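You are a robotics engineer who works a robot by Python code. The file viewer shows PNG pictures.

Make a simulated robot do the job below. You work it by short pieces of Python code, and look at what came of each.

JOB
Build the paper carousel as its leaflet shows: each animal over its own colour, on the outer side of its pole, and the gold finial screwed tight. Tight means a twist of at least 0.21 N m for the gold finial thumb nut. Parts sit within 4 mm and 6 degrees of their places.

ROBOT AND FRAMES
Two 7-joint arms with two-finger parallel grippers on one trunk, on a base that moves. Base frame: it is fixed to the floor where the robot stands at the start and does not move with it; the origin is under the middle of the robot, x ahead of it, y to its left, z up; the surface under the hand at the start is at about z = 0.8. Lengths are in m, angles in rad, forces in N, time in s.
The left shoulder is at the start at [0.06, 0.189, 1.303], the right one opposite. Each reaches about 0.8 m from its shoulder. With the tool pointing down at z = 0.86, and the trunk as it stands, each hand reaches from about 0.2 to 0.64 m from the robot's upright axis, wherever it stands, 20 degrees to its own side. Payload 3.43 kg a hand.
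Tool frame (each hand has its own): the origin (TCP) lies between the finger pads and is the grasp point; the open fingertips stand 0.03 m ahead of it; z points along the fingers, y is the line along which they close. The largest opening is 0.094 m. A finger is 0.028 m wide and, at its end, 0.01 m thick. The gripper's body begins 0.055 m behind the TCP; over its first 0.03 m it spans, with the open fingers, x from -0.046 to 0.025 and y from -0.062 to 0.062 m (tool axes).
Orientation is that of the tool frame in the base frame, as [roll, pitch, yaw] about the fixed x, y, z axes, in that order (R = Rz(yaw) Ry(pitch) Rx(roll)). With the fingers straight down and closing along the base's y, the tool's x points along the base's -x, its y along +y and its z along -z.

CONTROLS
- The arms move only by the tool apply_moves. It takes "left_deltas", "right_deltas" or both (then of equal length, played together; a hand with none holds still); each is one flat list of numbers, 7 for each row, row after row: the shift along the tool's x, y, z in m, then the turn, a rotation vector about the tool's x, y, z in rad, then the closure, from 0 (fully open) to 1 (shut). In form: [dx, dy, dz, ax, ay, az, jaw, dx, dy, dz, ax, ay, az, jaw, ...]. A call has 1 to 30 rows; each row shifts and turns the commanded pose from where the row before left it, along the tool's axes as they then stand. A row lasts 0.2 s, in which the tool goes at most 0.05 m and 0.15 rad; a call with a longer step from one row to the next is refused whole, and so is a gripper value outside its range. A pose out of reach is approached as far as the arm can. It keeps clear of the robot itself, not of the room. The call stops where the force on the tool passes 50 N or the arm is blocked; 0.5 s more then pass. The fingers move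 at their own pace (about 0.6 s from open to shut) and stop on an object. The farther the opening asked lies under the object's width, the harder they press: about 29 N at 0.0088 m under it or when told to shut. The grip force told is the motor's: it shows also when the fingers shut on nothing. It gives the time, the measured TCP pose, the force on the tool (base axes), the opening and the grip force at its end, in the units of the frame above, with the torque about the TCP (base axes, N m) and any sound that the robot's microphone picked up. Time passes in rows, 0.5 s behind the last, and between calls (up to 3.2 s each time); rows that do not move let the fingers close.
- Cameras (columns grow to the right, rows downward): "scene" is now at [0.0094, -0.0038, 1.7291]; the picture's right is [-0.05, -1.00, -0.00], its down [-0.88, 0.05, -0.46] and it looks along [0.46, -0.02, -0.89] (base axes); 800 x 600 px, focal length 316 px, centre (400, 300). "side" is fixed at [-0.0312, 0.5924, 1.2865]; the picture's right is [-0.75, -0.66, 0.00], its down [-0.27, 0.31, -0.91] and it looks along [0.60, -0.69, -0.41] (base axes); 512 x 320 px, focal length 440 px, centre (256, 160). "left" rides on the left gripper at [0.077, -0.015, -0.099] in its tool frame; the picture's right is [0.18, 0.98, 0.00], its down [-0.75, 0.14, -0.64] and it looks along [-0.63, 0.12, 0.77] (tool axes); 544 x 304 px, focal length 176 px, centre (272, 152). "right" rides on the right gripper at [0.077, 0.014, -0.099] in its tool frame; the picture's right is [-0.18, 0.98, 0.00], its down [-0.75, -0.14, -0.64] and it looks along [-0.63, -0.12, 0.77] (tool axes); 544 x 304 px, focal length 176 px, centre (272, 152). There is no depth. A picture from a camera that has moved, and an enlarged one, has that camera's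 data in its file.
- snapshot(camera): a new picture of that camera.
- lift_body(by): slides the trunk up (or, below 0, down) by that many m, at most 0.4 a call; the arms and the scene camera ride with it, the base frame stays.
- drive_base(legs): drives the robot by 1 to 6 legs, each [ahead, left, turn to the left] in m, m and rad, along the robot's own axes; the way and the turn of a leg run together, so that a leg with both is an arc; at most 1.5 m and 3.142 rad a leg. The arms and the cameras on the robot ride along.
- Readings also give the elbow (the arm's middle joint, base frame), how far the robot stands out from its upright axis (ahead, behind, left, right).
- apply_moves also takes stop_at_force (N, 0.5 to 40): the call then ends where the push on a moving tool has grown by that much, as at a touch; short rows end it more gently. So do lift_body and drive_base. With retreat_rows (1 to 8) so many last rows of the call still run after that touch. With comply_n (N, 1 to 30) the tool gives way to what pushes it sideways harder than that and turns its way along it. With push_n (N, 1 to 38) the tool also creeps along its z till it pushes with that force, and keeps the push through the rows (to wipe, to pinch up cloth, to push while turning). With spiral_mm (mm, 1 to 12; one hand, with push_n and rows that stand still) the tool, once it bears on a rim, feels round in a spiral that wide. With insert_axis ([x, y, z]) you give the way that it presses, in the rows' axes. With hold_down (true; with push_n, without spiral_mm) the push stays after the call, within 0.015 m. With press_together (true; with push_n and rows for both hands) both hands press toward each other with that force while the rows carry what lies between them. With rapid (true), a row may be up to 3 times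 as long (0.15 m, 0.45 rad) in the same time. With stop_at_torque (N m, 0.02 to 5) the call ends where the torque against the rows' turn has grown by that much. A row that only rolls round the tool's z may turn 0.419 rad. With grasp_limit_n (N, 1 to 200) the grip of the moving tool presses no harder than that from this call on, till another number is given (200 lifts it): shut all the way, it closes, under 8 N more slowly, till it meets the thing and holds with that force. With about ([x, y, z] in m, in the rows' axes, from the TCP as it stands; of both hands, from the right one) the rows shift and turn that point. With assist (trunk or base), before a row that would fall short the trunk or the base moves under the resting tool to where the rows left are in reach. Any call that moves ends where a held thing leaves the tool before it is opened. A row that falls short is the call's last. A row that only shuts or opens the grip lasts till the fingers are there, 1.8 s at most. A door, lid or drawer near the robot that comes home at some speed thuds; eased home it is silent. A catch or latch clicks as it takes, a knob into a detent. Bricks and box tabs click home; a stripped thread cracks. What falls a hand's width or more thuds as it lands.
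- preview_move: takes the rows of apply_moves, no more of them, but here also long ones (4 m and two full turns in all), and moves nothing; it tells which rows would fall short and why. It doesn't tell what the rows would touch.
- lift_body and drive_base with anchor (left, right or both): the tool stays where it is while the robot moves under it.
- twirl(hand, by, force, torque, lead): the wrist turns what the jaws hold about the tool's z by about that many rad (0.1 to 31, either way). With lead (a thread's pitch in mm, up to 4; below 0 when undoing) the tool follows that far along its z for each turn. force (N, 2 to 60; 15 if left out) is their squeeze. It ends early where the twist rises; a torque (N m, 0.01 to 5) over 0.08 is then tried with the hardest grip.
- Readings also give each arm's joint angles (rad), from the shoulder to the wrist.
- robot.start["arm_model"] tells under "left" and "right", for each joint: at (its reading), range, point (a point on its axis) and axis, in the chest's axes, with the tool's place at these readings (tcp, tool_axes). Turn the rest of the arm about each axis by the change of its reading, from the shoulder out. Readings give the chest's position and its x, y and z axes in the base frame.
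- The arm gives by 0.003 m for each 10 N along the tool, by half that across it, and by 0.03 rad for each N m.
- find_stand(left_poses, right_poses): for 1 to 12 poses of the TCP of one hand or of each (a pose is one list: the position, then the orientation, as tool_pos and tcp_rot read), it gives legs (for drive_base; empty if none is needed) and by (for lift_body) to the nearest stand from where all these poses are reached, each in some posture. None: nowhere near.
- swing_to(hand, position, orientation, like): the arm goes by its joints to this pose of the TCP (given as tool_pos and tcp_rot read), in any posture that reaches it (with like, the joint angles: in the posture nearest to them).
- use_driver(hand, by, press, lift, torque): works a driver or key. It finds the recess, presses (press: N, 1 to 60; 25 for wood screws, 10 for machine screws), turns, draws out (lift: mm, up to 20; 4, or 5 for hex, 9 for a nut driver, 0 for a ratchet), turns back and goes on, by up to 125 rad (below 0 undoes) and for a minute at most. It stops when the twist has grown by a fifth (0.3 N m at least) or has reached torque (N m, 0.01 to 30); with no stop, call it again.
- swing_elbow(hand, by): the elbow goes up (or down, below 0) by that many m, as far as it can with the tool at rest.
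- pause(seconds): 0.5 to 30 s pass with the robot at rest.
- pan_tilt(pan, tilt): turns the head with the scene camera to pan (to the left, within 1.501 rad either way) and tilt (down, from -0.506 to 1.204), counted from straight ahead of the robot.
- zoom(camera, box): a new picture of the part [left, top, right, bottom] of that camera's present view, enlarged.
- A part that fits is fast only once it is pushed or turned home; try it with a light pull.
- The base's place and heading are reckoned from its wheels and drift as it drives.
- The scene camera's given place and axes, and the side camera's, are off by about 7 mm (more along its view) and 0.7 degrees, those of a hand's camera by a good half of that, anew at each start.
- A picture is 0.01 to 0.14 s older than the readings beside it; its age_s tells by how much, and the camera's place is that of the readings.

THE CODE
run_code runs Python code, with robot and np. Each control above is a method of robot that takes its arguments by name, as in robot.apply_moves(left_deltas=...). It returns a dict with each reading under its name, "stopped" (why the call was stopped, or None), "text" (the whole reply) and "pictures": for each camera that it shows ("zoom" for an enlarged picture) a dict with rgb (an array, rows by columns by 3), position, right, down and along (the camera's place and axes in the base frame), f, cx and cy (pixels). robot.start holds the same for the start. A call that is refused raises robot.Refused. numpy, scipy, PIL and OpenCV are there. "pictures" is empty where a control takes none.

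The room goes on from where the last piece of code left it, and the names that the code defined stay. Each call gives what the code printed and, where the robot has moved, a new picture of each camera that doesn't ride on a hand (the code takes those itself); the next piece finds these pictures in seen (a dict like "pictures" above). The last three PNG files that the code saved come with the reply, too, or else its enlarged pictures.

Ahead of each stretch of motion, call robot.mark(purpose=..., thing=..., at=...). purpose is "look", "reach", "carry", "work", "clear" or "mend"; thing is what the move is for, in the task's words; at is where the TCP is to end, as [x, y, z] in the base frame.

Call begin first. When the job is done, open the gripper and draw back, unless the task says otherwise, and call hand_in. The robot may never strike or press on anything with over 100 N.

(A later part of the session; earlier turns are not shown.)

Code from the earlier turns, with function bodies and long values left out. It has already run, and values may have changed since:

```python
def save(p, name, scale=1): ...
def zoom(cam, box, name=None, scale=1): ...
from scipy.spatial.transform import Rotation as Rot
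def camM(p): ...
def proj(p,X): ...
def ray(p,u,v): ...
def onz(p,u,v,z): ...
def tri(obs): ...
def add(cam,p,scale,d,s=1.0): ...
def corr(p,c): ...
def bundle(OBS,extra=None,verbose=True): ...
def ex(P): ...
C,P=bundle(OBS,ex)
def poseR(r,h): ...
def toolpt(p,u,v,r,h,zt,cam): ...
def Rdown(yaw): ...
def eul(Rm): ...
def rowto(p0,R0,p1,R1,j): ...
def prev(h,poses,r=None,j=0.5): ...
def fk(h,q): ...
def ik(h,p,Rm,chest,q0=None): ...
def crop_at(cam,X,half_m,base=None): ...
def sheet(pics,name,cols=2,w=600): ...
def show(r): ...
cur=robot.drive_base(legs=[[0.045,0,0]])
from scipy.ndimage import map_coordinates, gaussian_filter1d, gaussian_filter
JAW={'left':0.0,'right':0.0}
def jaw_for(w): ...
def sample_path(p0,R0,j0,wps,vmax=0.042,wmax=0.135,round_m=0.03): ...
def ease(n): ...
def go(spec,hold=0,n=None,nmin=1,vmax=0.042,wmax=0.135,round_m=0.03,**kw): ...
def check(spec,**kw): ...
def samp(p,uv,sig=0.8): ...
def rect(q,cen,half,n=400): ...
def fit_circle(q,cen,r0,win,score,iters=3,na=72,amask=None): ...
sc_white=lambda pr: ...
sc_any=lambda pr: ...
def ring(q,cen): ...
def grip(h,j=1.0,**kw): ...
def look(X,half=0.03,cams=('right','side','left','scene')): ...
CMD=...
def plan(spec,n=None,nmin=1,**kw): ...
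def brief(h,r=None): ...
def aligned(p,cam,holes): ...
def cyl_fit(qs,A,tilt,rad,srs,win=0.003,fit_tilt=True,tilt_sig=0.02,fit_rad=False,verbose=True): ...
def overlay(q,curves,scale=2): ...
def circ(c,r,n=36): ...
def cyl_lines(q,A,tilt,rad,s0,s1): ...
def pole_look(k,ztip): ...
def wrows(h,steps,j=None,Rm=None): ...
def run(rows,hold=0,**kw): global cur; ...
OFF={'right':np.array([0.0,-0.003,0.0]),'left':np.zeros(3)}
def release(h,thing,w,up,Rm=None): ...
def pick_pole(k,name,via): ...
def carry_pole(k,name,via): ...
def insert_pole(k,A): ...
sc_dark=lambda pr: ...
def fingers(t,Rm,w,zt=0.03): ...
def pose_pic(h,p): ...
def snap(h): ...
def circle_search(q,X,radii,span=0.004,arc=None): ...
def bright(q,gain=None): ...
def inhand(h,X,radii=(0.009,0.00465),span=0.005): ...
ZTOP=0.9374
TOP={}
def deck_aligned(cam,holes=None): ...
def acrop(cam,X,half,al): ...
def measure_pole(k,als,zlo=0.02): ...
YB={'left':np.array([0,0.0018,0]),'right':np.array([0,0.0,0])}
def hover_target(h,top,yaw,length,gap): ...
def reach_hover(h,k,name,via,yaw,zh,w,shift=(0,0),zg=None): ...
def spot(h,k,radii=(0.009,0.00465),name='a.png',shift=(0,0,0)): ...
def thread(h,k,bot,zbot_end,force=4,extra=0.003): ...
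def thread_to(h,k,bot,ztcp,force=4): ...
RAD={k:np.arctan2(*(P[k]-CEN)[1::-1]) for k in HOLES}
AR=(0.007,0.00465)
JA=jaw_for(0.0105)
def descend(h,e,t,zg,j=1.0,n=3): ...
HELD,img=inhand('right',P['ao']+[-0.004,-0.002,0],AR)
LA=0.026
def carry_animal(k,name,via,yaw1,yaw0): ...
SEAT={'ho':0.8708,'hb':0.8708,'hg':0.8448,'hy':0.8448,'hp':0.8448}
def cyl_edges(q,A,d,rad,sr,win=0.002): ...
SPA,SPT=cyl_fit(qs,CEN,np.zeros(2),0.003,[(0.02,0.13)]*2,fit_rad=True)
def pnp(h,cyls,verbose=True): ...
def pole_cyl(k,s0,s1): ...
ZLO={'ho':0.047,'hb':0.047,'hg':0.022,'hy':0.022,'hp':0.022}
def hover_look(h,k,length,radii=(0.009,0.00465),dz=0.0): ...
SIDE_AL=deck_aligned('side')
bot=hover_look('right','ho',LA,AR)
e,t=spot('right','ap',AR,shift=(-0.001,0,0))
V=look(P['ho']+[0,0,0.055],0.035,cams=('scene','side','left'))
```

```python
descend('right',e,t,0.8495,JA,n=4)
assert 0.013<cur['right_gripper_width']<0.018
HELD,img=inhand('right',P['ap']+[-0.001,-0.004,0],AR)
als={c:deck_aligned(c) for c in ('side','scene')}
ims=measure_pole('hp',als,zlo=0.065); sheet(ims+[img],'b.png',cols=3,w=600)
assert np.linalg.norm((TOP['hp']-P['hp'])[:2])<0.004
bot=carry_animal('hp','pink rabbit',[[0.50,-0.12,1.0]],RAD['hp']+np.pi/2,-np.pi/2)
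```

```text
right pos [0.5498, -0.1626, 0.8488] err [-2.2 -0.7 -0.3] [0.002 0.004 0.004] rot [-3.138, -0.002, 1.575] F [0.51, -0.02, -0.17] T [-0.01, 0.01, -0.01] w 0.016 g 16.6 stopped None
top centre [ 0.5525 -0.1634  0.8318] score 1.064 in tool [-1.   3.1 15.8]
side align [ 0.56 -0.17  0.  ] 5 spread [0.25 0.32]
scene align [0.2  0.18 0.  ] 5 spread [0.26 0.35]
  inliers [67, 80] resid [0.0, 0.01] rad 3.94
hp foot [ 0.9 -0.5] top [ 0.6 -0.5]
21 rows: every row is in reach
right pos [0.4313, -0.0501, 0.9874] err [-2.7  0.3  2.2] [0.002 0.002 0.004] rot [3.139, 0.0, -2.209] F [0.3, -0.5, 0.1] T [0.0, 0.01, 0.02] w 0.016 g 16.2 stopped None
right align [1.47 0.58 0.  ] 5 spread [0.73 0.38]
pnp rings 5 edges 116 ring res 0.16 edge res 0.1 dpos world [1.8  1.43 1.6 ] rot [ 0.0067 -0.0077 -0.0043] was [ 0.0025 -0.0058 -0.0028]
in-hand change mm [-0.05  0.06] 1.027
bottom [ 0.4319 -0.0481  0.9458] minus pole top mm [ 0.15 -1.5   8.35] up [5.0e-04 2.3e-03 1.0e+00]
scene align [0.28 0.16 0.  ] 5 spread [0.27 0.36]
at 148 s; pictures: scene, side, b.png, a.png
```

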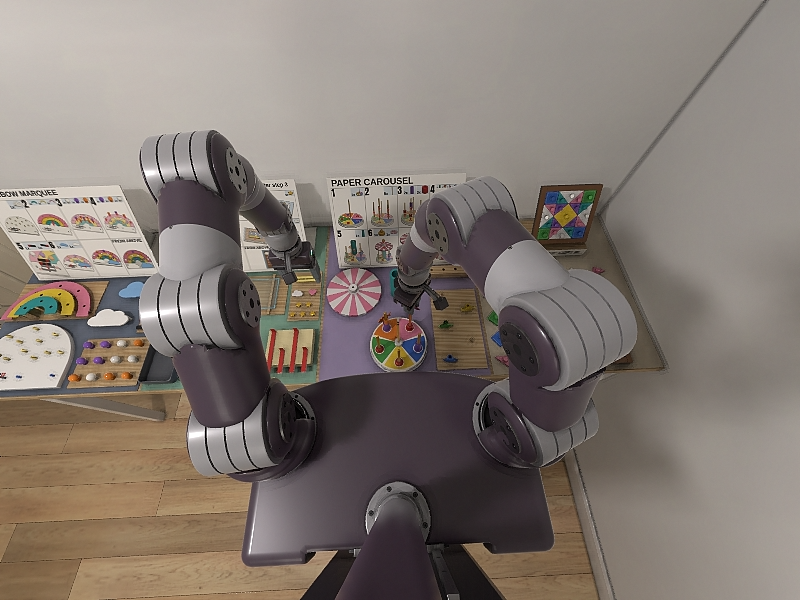

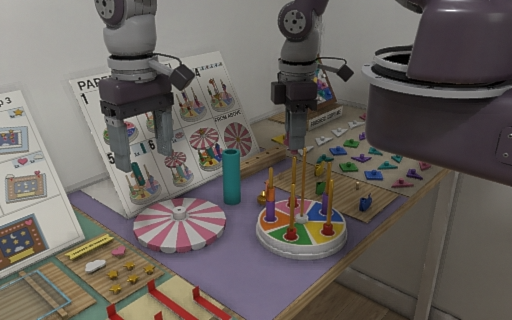

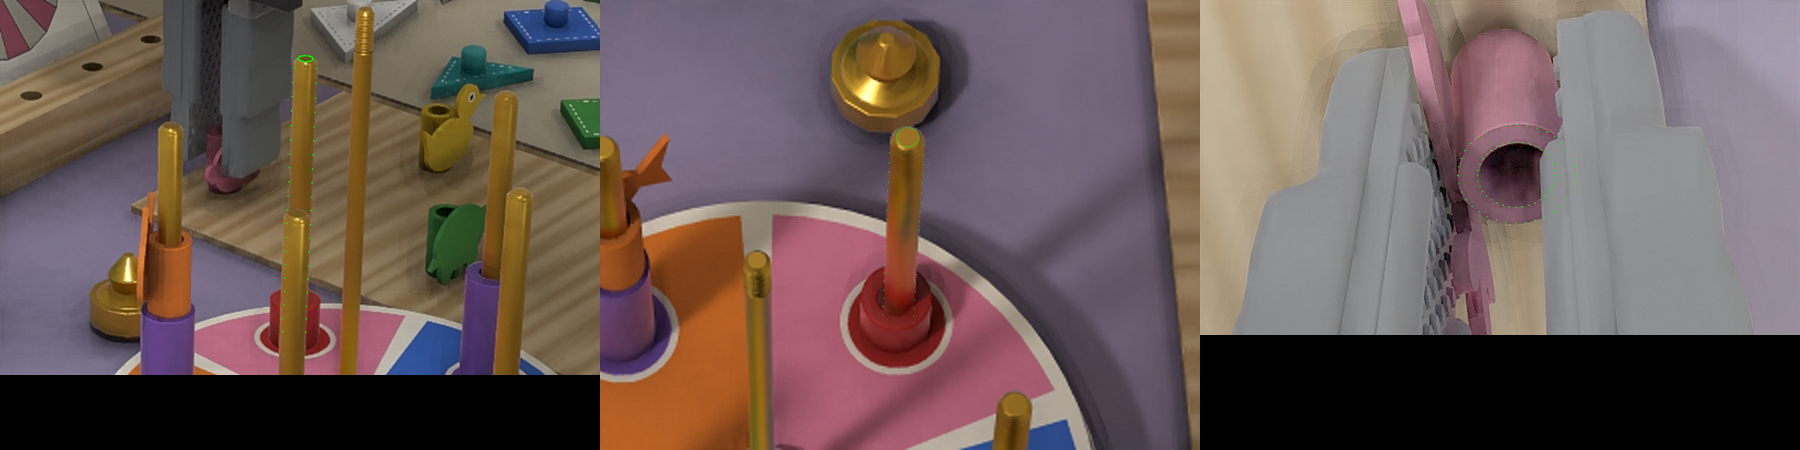

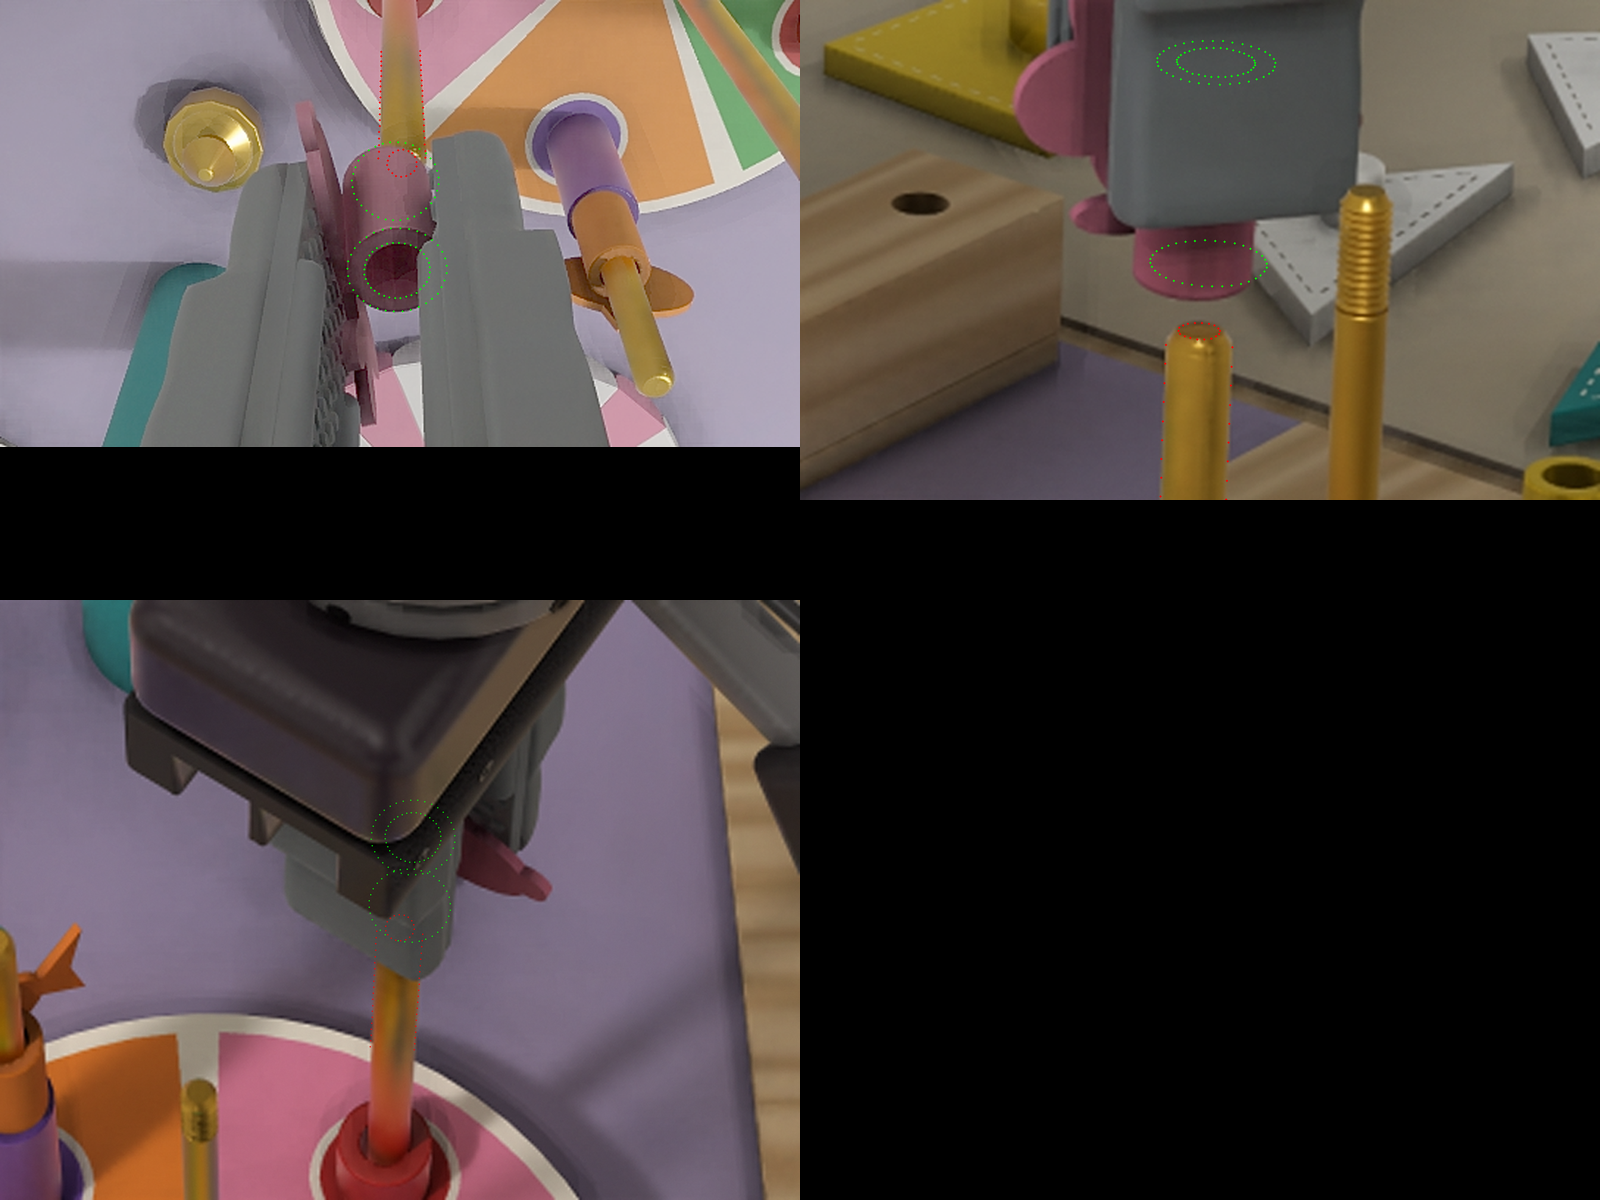

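```python
def edge_score(q,pts,nrm):
    """pts (...,3), nrm (...,3): log colour step across pts along nrm"""
    if '_log' not in q: q['_log']=np.log(gaussian_filter(np.asarray(q['rgb'],float),(1,1,0))+8)
    im=q['_log']; sh=pts.shape[:-1]
    u0=proj(q,pts.reshape(-1,3)); u1=proj(q,(pts+nrm*0.0003).reshape(-1,3)); d=u1-u0; d/=np.linalg.norm(d,axis=1)[:,None]+1e-9
    def val(uv):
        uv=uv-0.5; return np.stack([map_coordinates(im[...,c],[uv[:,1],uv[:,0]],order=1,mode='nearest') for c in range(3)],-1)
    return np.sqrt(np.minimum(np.linalg.norm(val(u0+1.2*d)-val(u0-1.2*d),axis=1),0.6)).reshape(sh)
def bottom_fit(qs,bot,r,span=0.003,hs=0.004):
    def score(cs):
        s=np.zeros(len(cs))
        for q in qs:
            v=q['position']-bot; a0=np.arctan2(v[1],v[0]); a=a0+np.linspace(-np.pi/2,np.pi/2,25); dirs=np.c_[np.cos(a),np.sin(a),0*a]
            pts=dirs*r; nr=dirs
            for sd in (0,-1):
                pts=np.r_[pts,dirs[sd]*r+np.outer(np.linspace(0.001,hs,5),[0,0,1])]; nr=np.r_[nr,np.tile(dirs[sd],(5,1))]
            s+=edge_score(q,cs[:,None,:]+pts,np.broadcast_to(nr,(len(cs),)+nr.shape)).mean(1)
        return s
    c=np.array(bot)
    for sp,n in ((span,21),(0.0003,7)):
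        g=np.linspace(-sp,sp,n); cs=c+np.array([[a,b,z] for a in g for b in g for z in g]); s=score(cs); c=cs[s.argmax()]
    return c,s.max()
def hover_look(h,k,length,radii=(0.009,0.00465),fit=True):
    b,c=pnp(h,[(SPA,np.r_[SPT,1],0.00285,(0.03,0.13)),pole_cyl(k,ZLO[k],0.085)])
    q=corr(crop_at(h,TOP[k]+[0,0,length*0.6],0.03,b),c)
    v=camM(q).T@HELD['c']; top=q['position']+v; up=-pose_pic(h,b)[1][:,2]
    bot=top-up*length; print('model bottom - pole top',np.round((bot-TOP[k])*1000,2))
    qside=acrop('side',TOP[k]+[0,0,length*0.4],0.03,SIDE_AL)
    if fit:
        bot,s=bottom_fit([q,qside],bot,radii[0]); top=q['position']+v*(bot[2]+length-q['position'][2])/v[2]
        print('fitted bottom - pole top',np.round((bot-TOP[k])*1000,2),round(s,2),'axis',np.round((top-bot)/length,3))
    ims=[]; tl=(TOP[k]-P[k])[:2]/(ZTOP-P[k][2])
    for qq in (bright(q),qside):
        ims.append(overlay(qq,[(circ(top,radii[0]),(0,255,0)),(circ(top,radii[1]),(0,255,0)),(circ(bot,radii[0]),(0,255,255)),(circ(TOP[k],0.0025,18),(255,0,0)),(cyl_lines(qq,TOP[k],tl,0.004,-0.05,-0.002),(255,0,0))]))
    sheet(ims,'a.png',w=900)
    global AXIS; AXIS=(top-bot)/length
    return bot
bot=hover_look('right','hp',LA,AR)
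```

```text
right align [1.47 0.58 0.  ] 5 spread [0.73 0.38]
pnp rings 5 edges 115 ring res 0.16 edge res 0.1 dpos world [1.79 1.42 1.6 ] rot [ 0.0066 -0.0077 -0.0043] was [ 0.0025 -0.0058 -0.0028]
model bottom - pole top [ 0.15 -1.5   8.35]
fitted bottom - pole top [ 2.15 -1.3   5.95] 1.22 axis [-0.033  0.037  1.   ]
at 148 s; pictures: a.png
```

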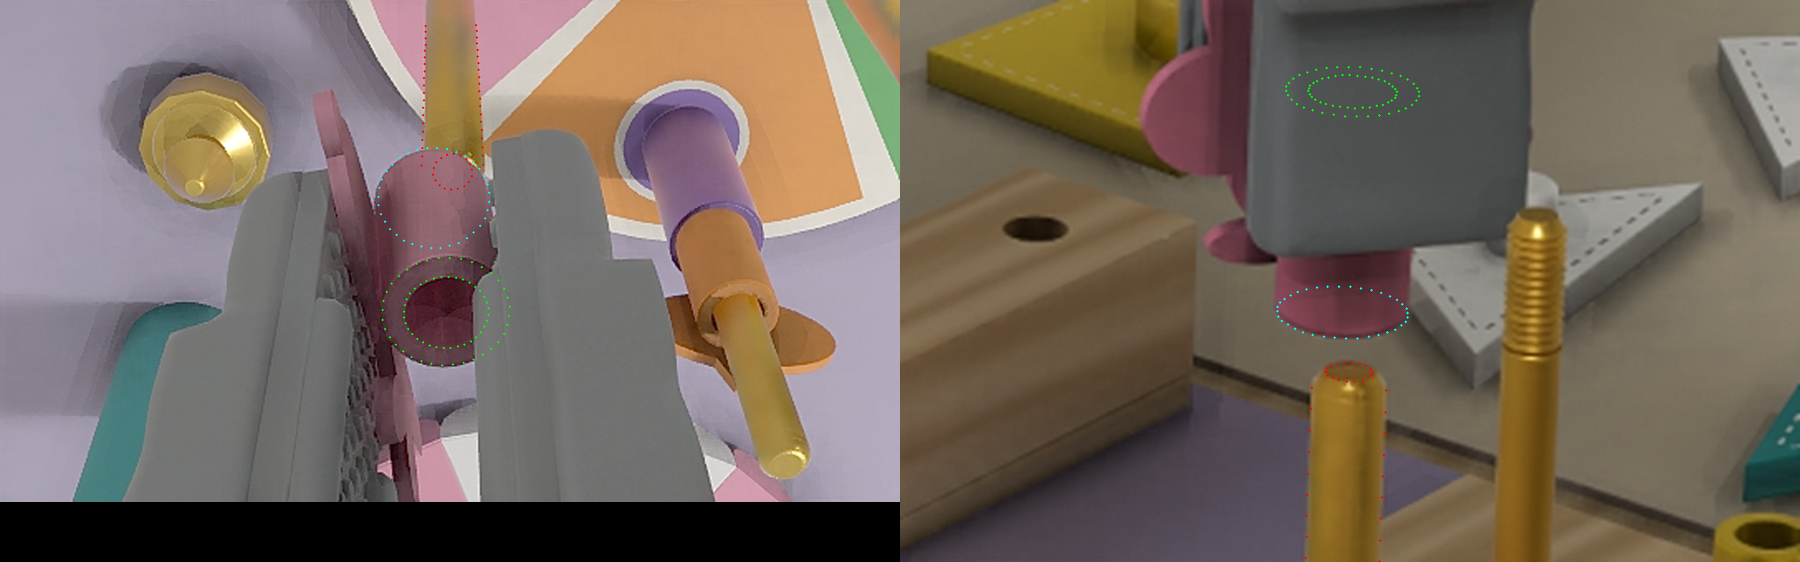

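```python
def thread(h,k,bot,zbot_end,force=3.5,extra=0.003,axis=None,top=None,foot=None):
    top=TOP[k] if top is None else top; foot=P[k] if foot is None else foot
    d=(top-bot)[:2]; gap=bot[2]-top[2]
    steps=[[d[0]*0.6,d[1]*0.6,-gap*0.2],[d[0]*0.4,d[1]*0.4,-gap*0.3],[0,0,-gap*0.5-0.001],[0,0,-0.004],[0,0,-0.004]]
    rest=top[2]-0.009-zbot_end+extra; lat=(foot-top)[:2]
    n=int(np.ceil((rest-0.009)/0.012)); wts=np.zeros(n); wts[:3]=np.array([0.35,0.35,0.3])[:n]
    steps+=[[lat[0]*w,lat[1]*w,-(rest-0.009)/n] for w in wts]+[[0,0,-0.003]]*3
    t0=pose_pic(h,snap(h))[0]; z0=t0[2]
    rv=np.zeros(3) if axis is None else np.cross(axis/np.linalg.norm(axis),[0,0,1.0])
    p,Rm=CMD[h]; lever=np.array([0,0,z0-bot[2]]); piv=p-lever; R0=Rm; rows=[]
    for i,s in enumerate(steps):
        piv=piv+np.array(s); Q=Rot.from_rotvec(rv*(0.6 if i==0 else 1.0)).as_matrix()
        pn,Rn=piv+Q@lever,Q@R0; rows.append(rowto(p,Rm,pn,Rn,JAW[h])); p,Rm=pn,Rn
    run({h:rows},stop_at_force=force); brief(h)
    zb=bot[2]-(z0-cur[h+'_tool_pos'][2]); print('part bottom now at',round(zb,4),'aim',zbot_end); return zb
zb=thread('right','hp',bot,SEAT['hp'],axis=np.r_[AXIS[:2]*0.8,1])
V=look(P['hp']+[0,0,0.03],0.04,cams=('right','side')); sheet(list(V.values()),'a.png',w=800)
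```

```text
right pos [0.427, -0.0511, 0.8868] err [-5.4 -1.3  0. ] [ 0.001 -0.001  0.004] rot [3.103, 0.009, -2.209] F [0.0, 0.9, -0.4] T [0.0, -0.01, 0.03] w 0.016 g 16.4 stopped stopped in row 15 (right hand): the force on the tool changed by as much as was asked; the commanded pose now lies on the row's line, as far along as the tool got
   + stopped in row 15 (right hand) : the force on the tool changed by as much as was asked; the commanded pose now lies on the row's line, as far along as the tool got
part bottom now at 0.8439 aim 0.8448
at 154 s; pictures: scene, side, a.png
```

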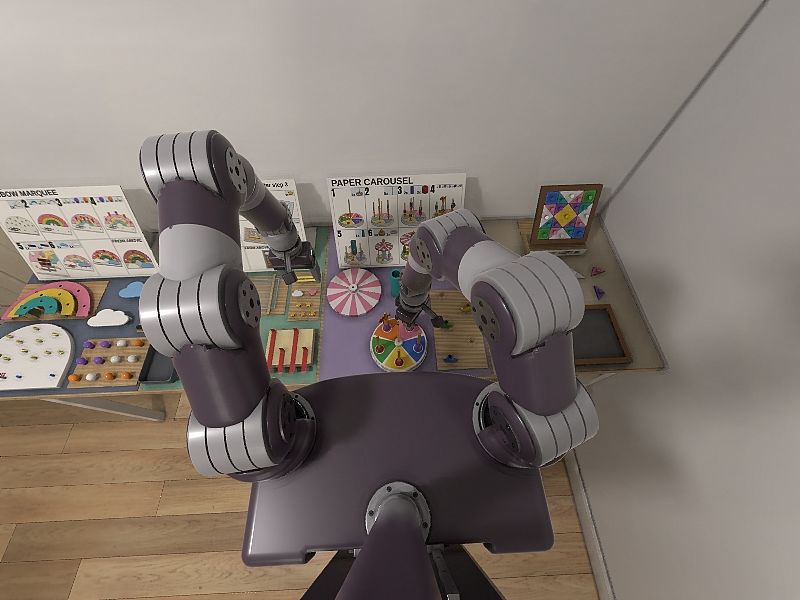

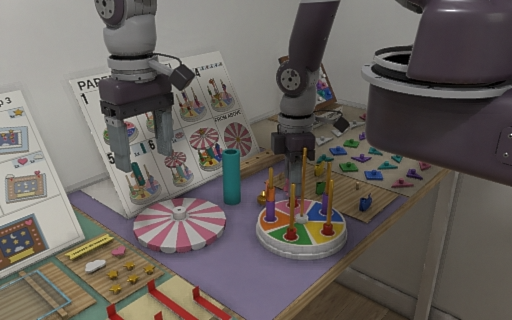

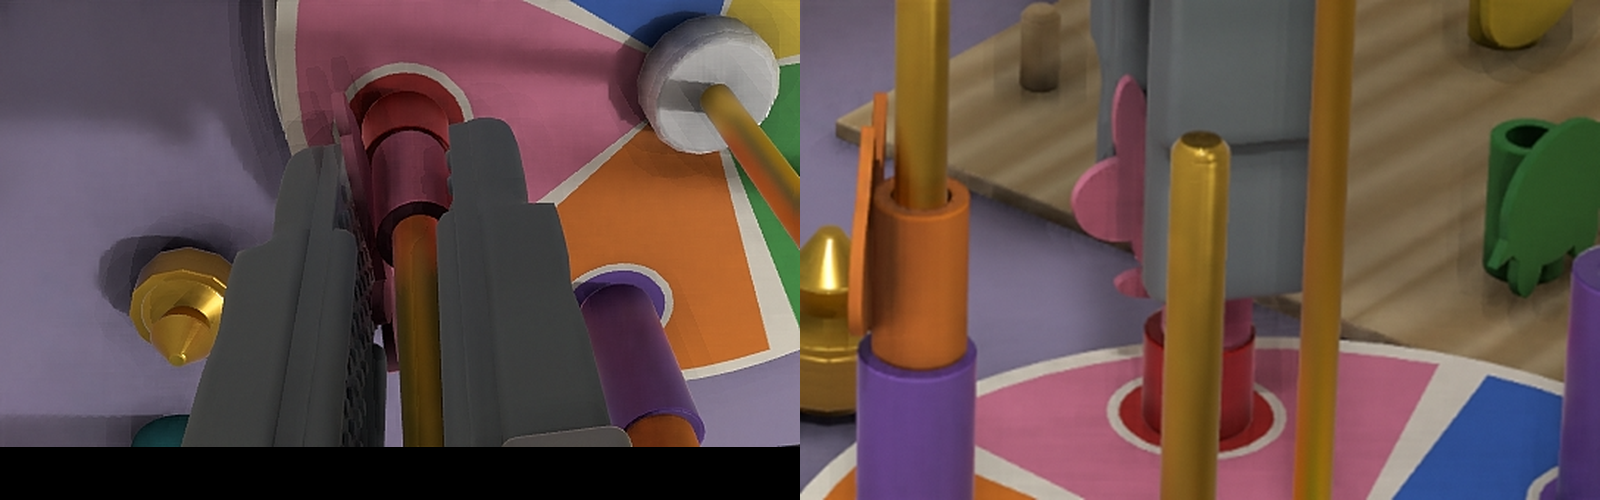

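```python
release('right','pink rabbit',0.040,[0,0,0.098])
reach_hover('right','ag','green turtle',[[0.44,-0.13,0.99,1.45]],np.pi/2,0.885,0.040,shift=(-0.001,0),zg=0.8495)
e,t=spot('right','ag',AR,shift=(-0.001,0,0))
V=look(P['hp']+[0,0,0.035],0.035,cams=('scene','side')); sheet(list(V.values()),'b.png',w=800,cols=2)
```

```text
right pos [0.4304, -0.0506, 0.985] err [-2.  -0.8  0.2] [ 0.003 -0.002  0.004] rot [3.103, 0.011, -2.209] F [0.8, -0.1, -0.3] T [0.04, -0.03, 0.06] w 0.0402 g 0.1 stopped None
right pos [0.4395, -0.1614, 0.8834] err [-2.4 -1.8 -1.6] [0.002 0.008 0.007] rot [3.134, 0.002, -1.564] F [0.2, -0.3, -0.5] T [-0.01, -0.01, -0.03] w 0.0402 g 0.0 stopped None
seen [ 0.4386 -0.1615  0.8319] 1.42 tcp [ 0.4403 -0.1629  0.8834] to go mm [-1.2  1.4]
at 157 s; pictures: scene, side, a.png, b.png
```

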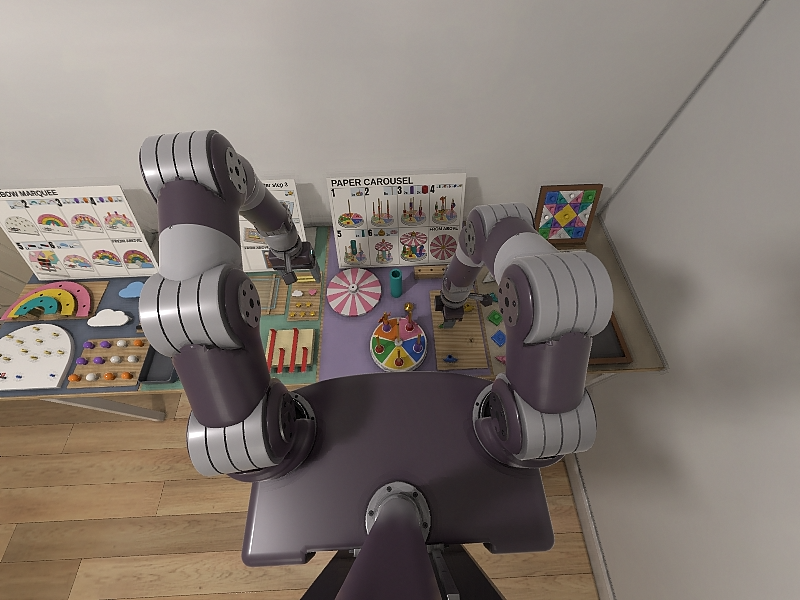

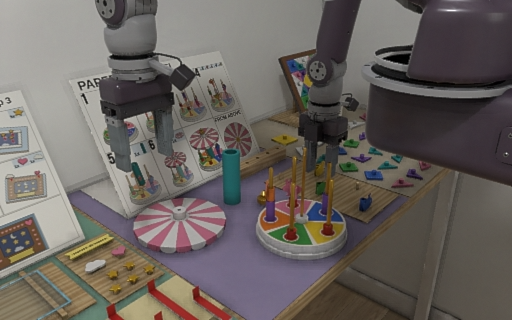

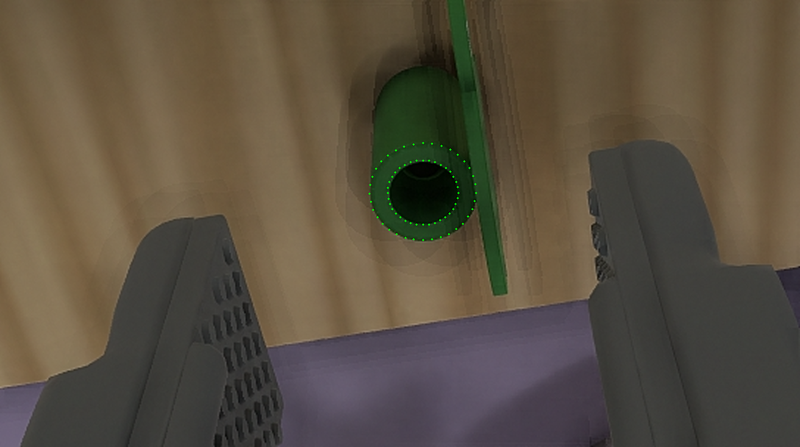

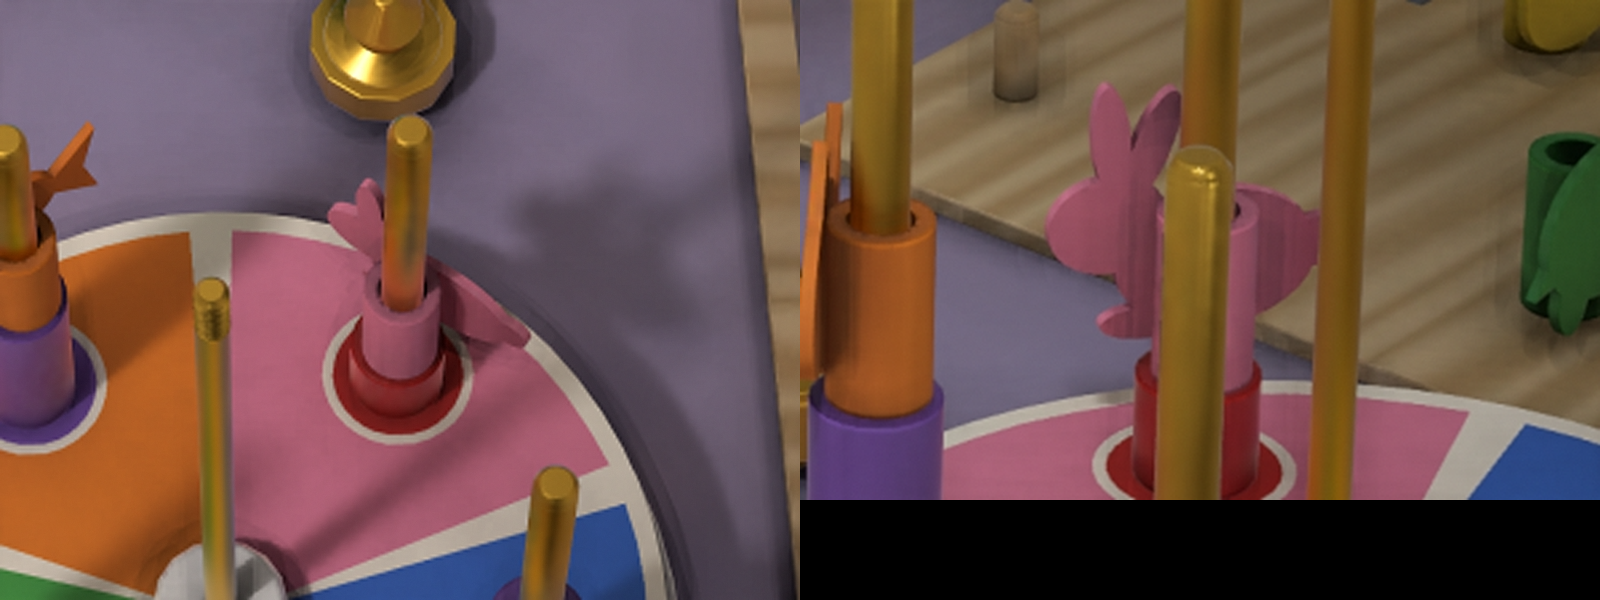

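```python
YB['right']=np.array([0,0.0017,0]); OFF['right']=np.array([0.0015,-0.002,0])
descend('right',e+[0.0002,0],t,0.8495,JA,n=4)
assert 0.013<cur['right_gripper_width']<0.018
HELD,img=inhand('right',P['ag']+[-0.004,-0.004,0],AR)
als={c:deck_aligned(c) for c in ('side','scene')}
ims=measure_pole('hg',als,zlo=0.025); sheet(ims+[img],'b.png',cols=3,w=600)
assert np.linalg.norm((TOP['hg']-P['hg'])[:2])<0.004
bot=carry_animal('hg','green turtle',[[0.445,-0.125,1.003],[0.445,0.04,1.008]],RAD['hg']-np.pi/2,np.pi/2)
```

```text
right pos [0.4397, -0.1591, 0.8499] err [-1.1 -0.9 -1.2] [0.001 0.002 0.007] rot [3.14, 0.001, -1.564] F [0.03, -0.14, 0.04] T [-0.01, -0.01, -0.01] w 0.0153 g 14.8 stopped None
top centre [ 0.439  -0.1603  0.8319] score 1.295 in tool [ 0.4  0.8 19.4]
side align [ 0.56 -0.17  0.  ] 5 spread [0.25 0.32]
scene align [0.17 0.23 0.  ] 5 spread [0.24 0.35]
  inliers [52, 78] resid [0.0, 0.0] rad 3.97
hg foot [-1.  -0.4] top [ 0.1 -0.4]
14 rows: every row is in reach
right pos [0.3653, 0.0462, 0.9887] err [-3.1  0.3 -0.1] [ 0.    -0.002  0.007] rot [-3.141, 0.002, -2.838] F [0.2, 0.5, 0.1] T [0.01, 0.0, -0.02] w 0.0153 g 15.2 stopped None
right align [0.31 1.33 0.  ] 4 spread [0.37 0.6 ]
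pnp rings 4 edges 102 ring res 0.31 edge res 0.09 dpos world [0.65 2.97 1.24] rot [ 0.0057 -0.0093 -0.0059] was [ 0.0025 -0.0058 -0.0028]
model bottom - pole top [-1.25  0.37  7.6 ]
fitted bottom - pole top [-0.55  0.57  6.8 ] 1.3 axis [-0.007 -0.003  1.   ]
at 162 s; pictures: scene, side, b.png, a.png
```

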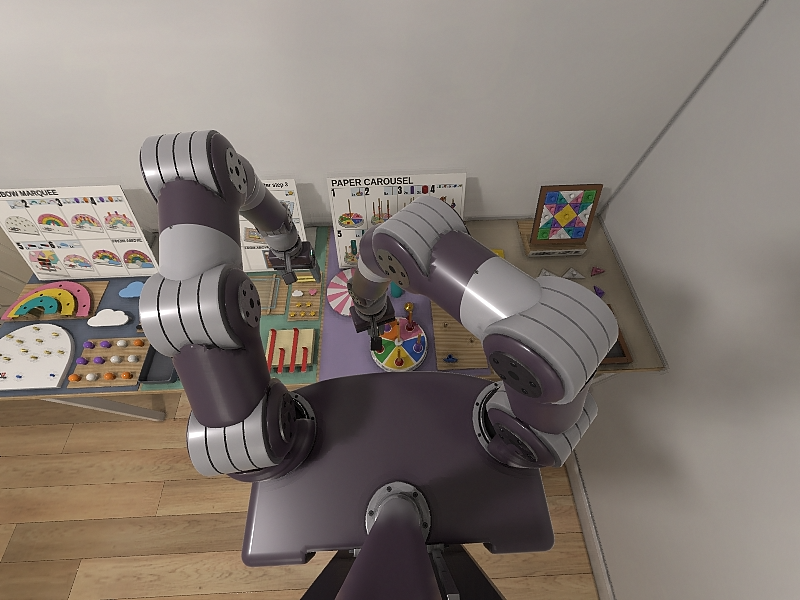

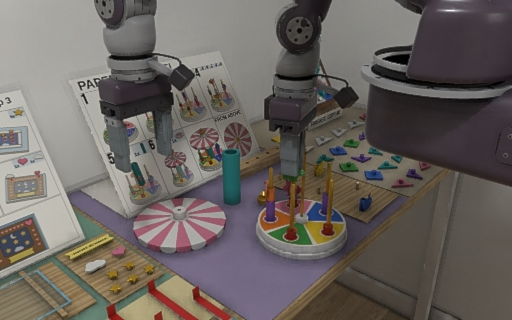

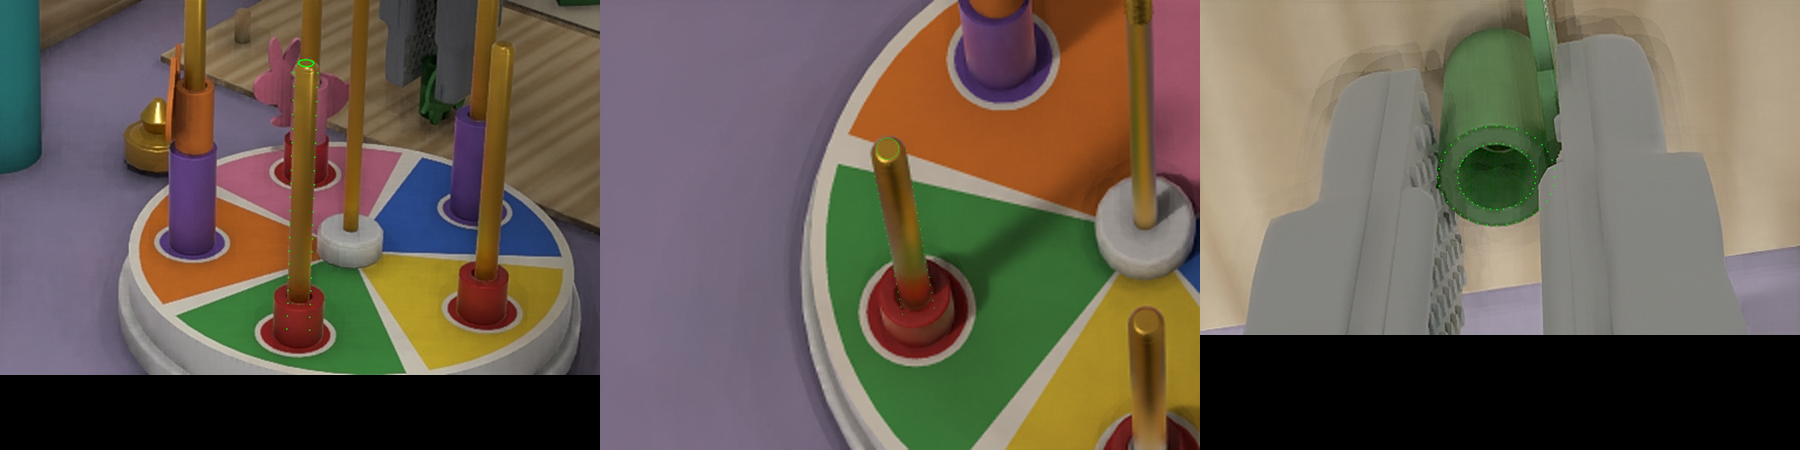

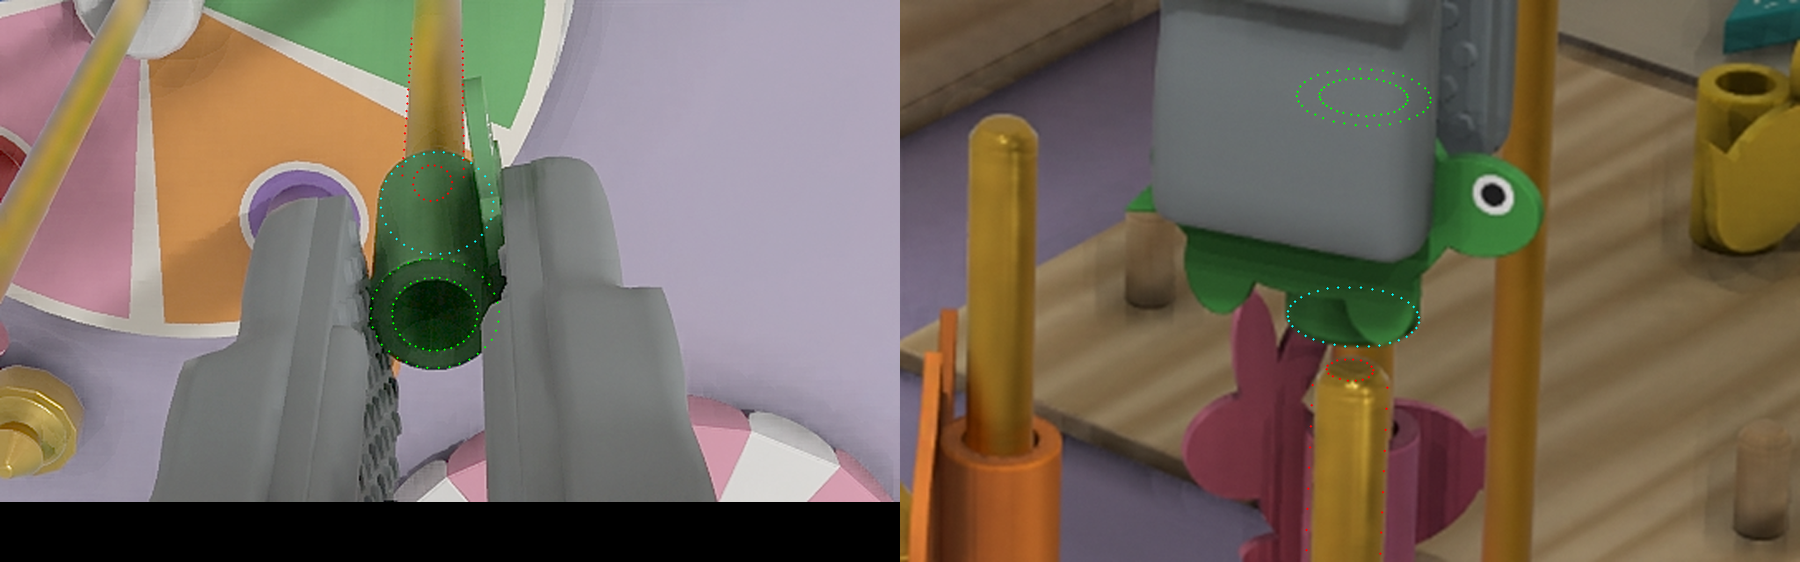

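```python
zb=thread('right','hg',bot,SEAT['hg'])
assert abs(zb-SEAT['hg'])<0.002
V=look(P['hg']+[0,0,0.03],0.04,cams=('right','side'))
release('right','green turtle',0.040,[0,0,0.096])
reach_hover('right','ay','yellow duck',[[0.445,0.045,1.0,0.55],[0.475,-0.13,0.995,1.25]],np.pi/2,0.888,0.040,shift=(-0.001,0),zg=0.8495)
e,t=spot('right','ay',AR,shift=(-0.001,0,0))
V2=look(P['hg']+[0,0,0.035],0.035,cams=('scene','side')); sheet(list(V.values())+list(V2.values()),'b.png',w=700,cols=2)
```

```text
right pos [0.3651, 0.0476, 0.891] err [-3.7  1.9  0. ] [ 0.    -0.002  0.007] rot [-3.141, 0.002, -2.838] F [-0.1, 0.6, -0.2] T [-0.02, 0.04, -0.02] w 0.0153 g 15.1 stopped stopped in row 15 (right hand): the force on the tool changed by as much as was asked; the commanded pose now lies on the row's line, as far along as the tool got
   + stopped in row 15 (right hand) : the force on the tool changed by as much as was asked; the commanded pose now lies on the row's line, as far along as the tool got
part bottom now at 0.8458 aim 0.8448
right pos [0.3669, 0.0438, 0.9856] err [-1.9 -1.9 -1.4] [ 0.001 -0.003  0.007] rot [3.141, 0.003, -2.838] F [0.3, 0.1, -0.1] T [-0.03, -0.02, -0.01] w 0.0403 g 0.1 stopped None
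right pos [0.4947, -0.2352, 0.8871] err [-2.2 -0.2 -0.9] [0.006 0.003 0.003] rot [3.139, 0.006, -1.568] F [-0.2, 0.2, -0.2] T [0.03, 0.0, -0.01] w 0.0403 g 0.1 stopped None
seen [ 0.4927 -0.2357  0.8319] 1.31 tcp [ 0.4941 -0.2359  0.8876] to go mm [-0.8  0.2]
at 172 s; pictures: scene, side, a.png, b.png
```

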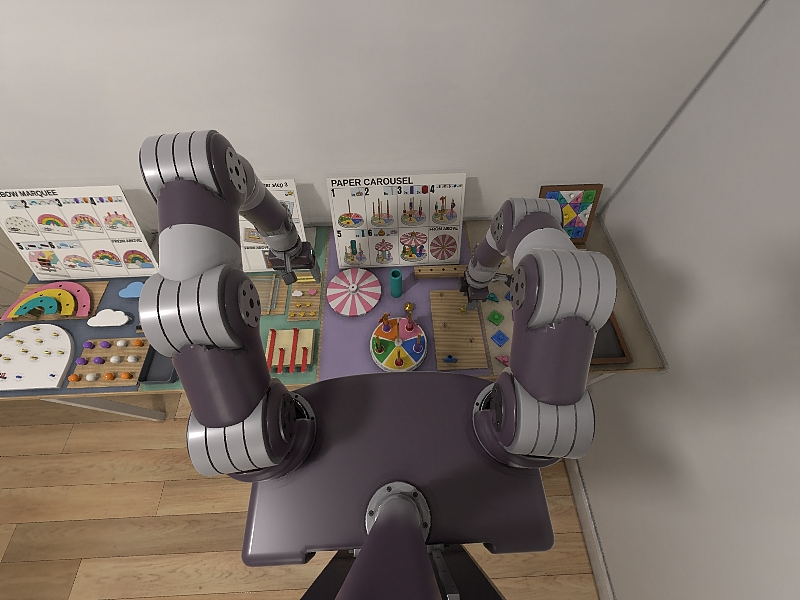

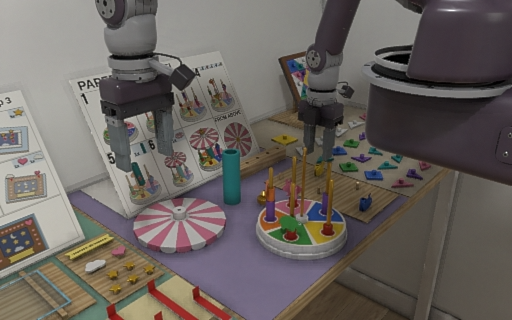

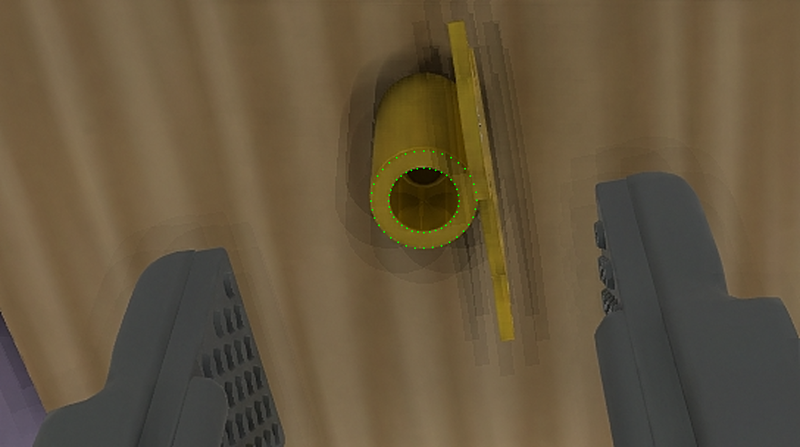

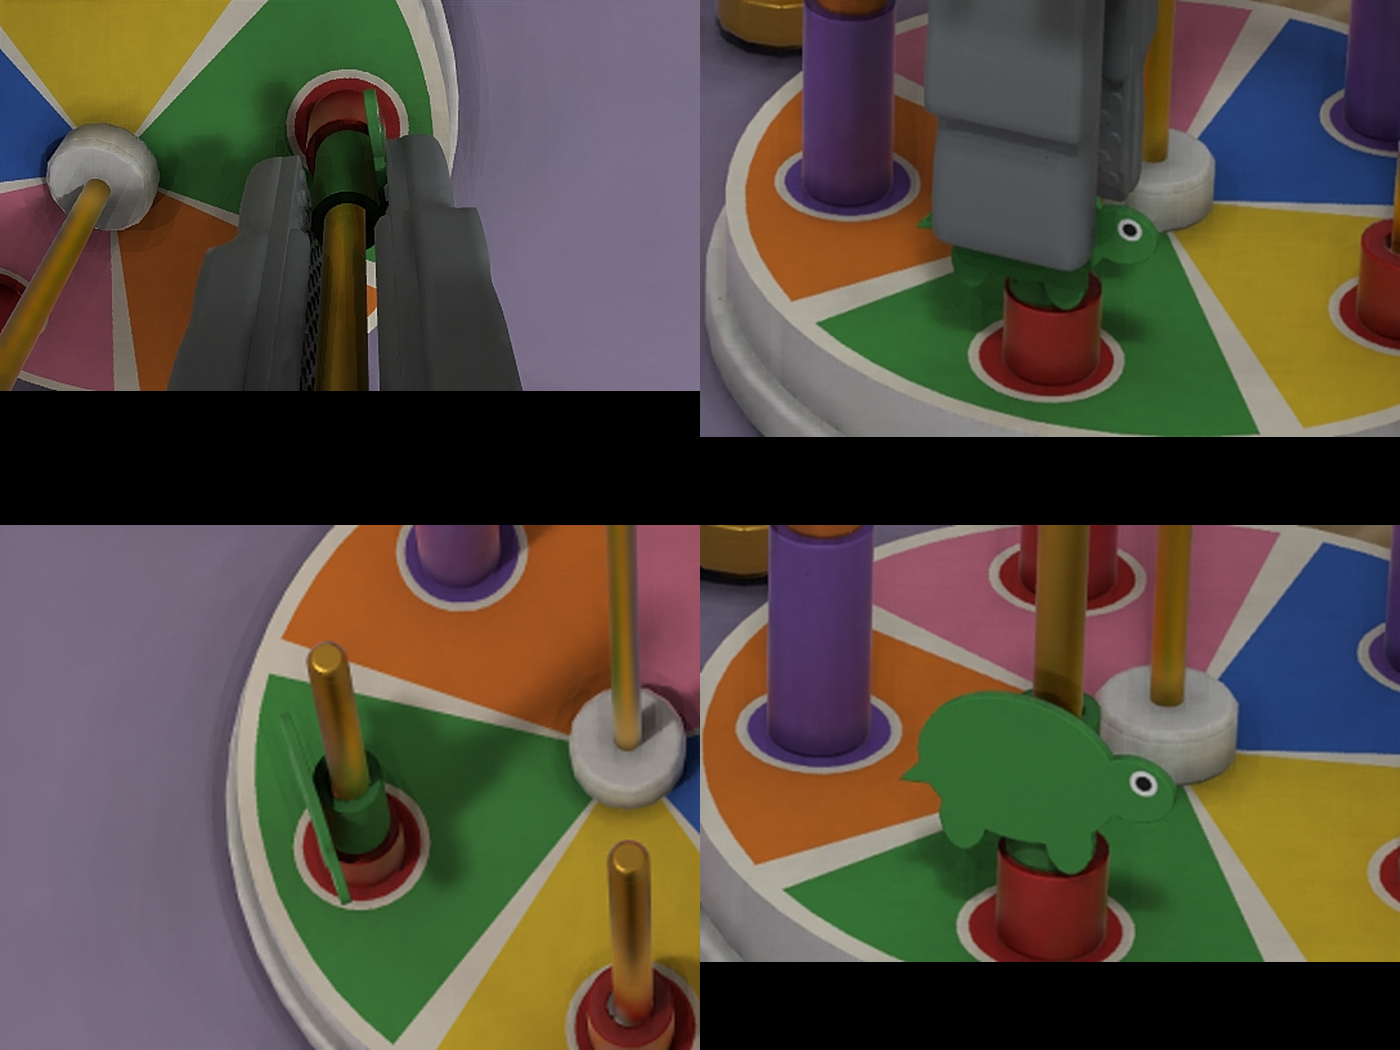

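```python
descend('right',e,t,0.8495,JA,n=4)
assert 0.013<cur['right_gripper_width']<0.018
HELD,img=inhand('right',P['ay']+[-0.004,-0.003,0],AR)
als={c:deck_aligned(c) for c in ('side','scene')}
ims=measure_pole('hy',als,zlo=0.025); sheet(ims+[img],'b.png',cols=3,w=600)
assert np.linalg.norm((TOP['hy']-P['hy'])[:2])<0.004
bot=carry_animal('hy','yellow duck',[[0.35,-0.13,1.003],[0.324,-0.06,1.006]],(RAD['hy']%(2*np.pi))-np.pi/2,np.pi/2)
```

```text
right pos [0.493, -0.236, 0.8467] err [-3.1 -1.3 -3.2] [0.006 0.003 0.003] rot [3.139, 0.006, -1.568] F [0.17, -0.08, 0.09] T [0.02, -0.01, 0.02] w 0.0156 g 14.4 stopped None
top centre [ 0.4937 -0.2344  0.8319] score 1.219 in tool [-0.8  0.6 16.4]
side align [ 0.57 -0.18  0.  ] 5 spread [0.26 0.32]
scene align [0.27 0.18 0.  ] 5 spread [0.27 0.34]
  inliers [75, 74] resid [0.01, 0.01] rad 3.96
hy foot [-0.1  0.4] top [0.1 0.3]
13 rows: every row is in reach
right pos [0.3201, -0.014, 0.9827] err [-4.5 -2.2 -3.1] [-0.001  0.003  0.006] rot [3.139, -0.001, -1.578] F [-0.1, 0.7, -0.7] T [-0.01, 0.0, -0.02] w 0.0155 g 14.0 stopped None
right align [5.06 1.11 0.  ] 4 spread [1.25 0.75]
pnp rings 4 edges 93 ring res 0.32 edge res 0.1 dpos world [3.66 1.6  1.72] rot [ 0.0055 -0.0084 -0.0066] was [ 0.0025 -0.0058 -0.0028]
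model bottom - pole top [-0.3  -4.01  4.5 ]
fitted bottom - pole top [-0.4  -4.41  4.3 ] 1.21 axis [0.007 0.023 1.   ]
at 177 s; pictures: scene, side, b.png, a.png
```

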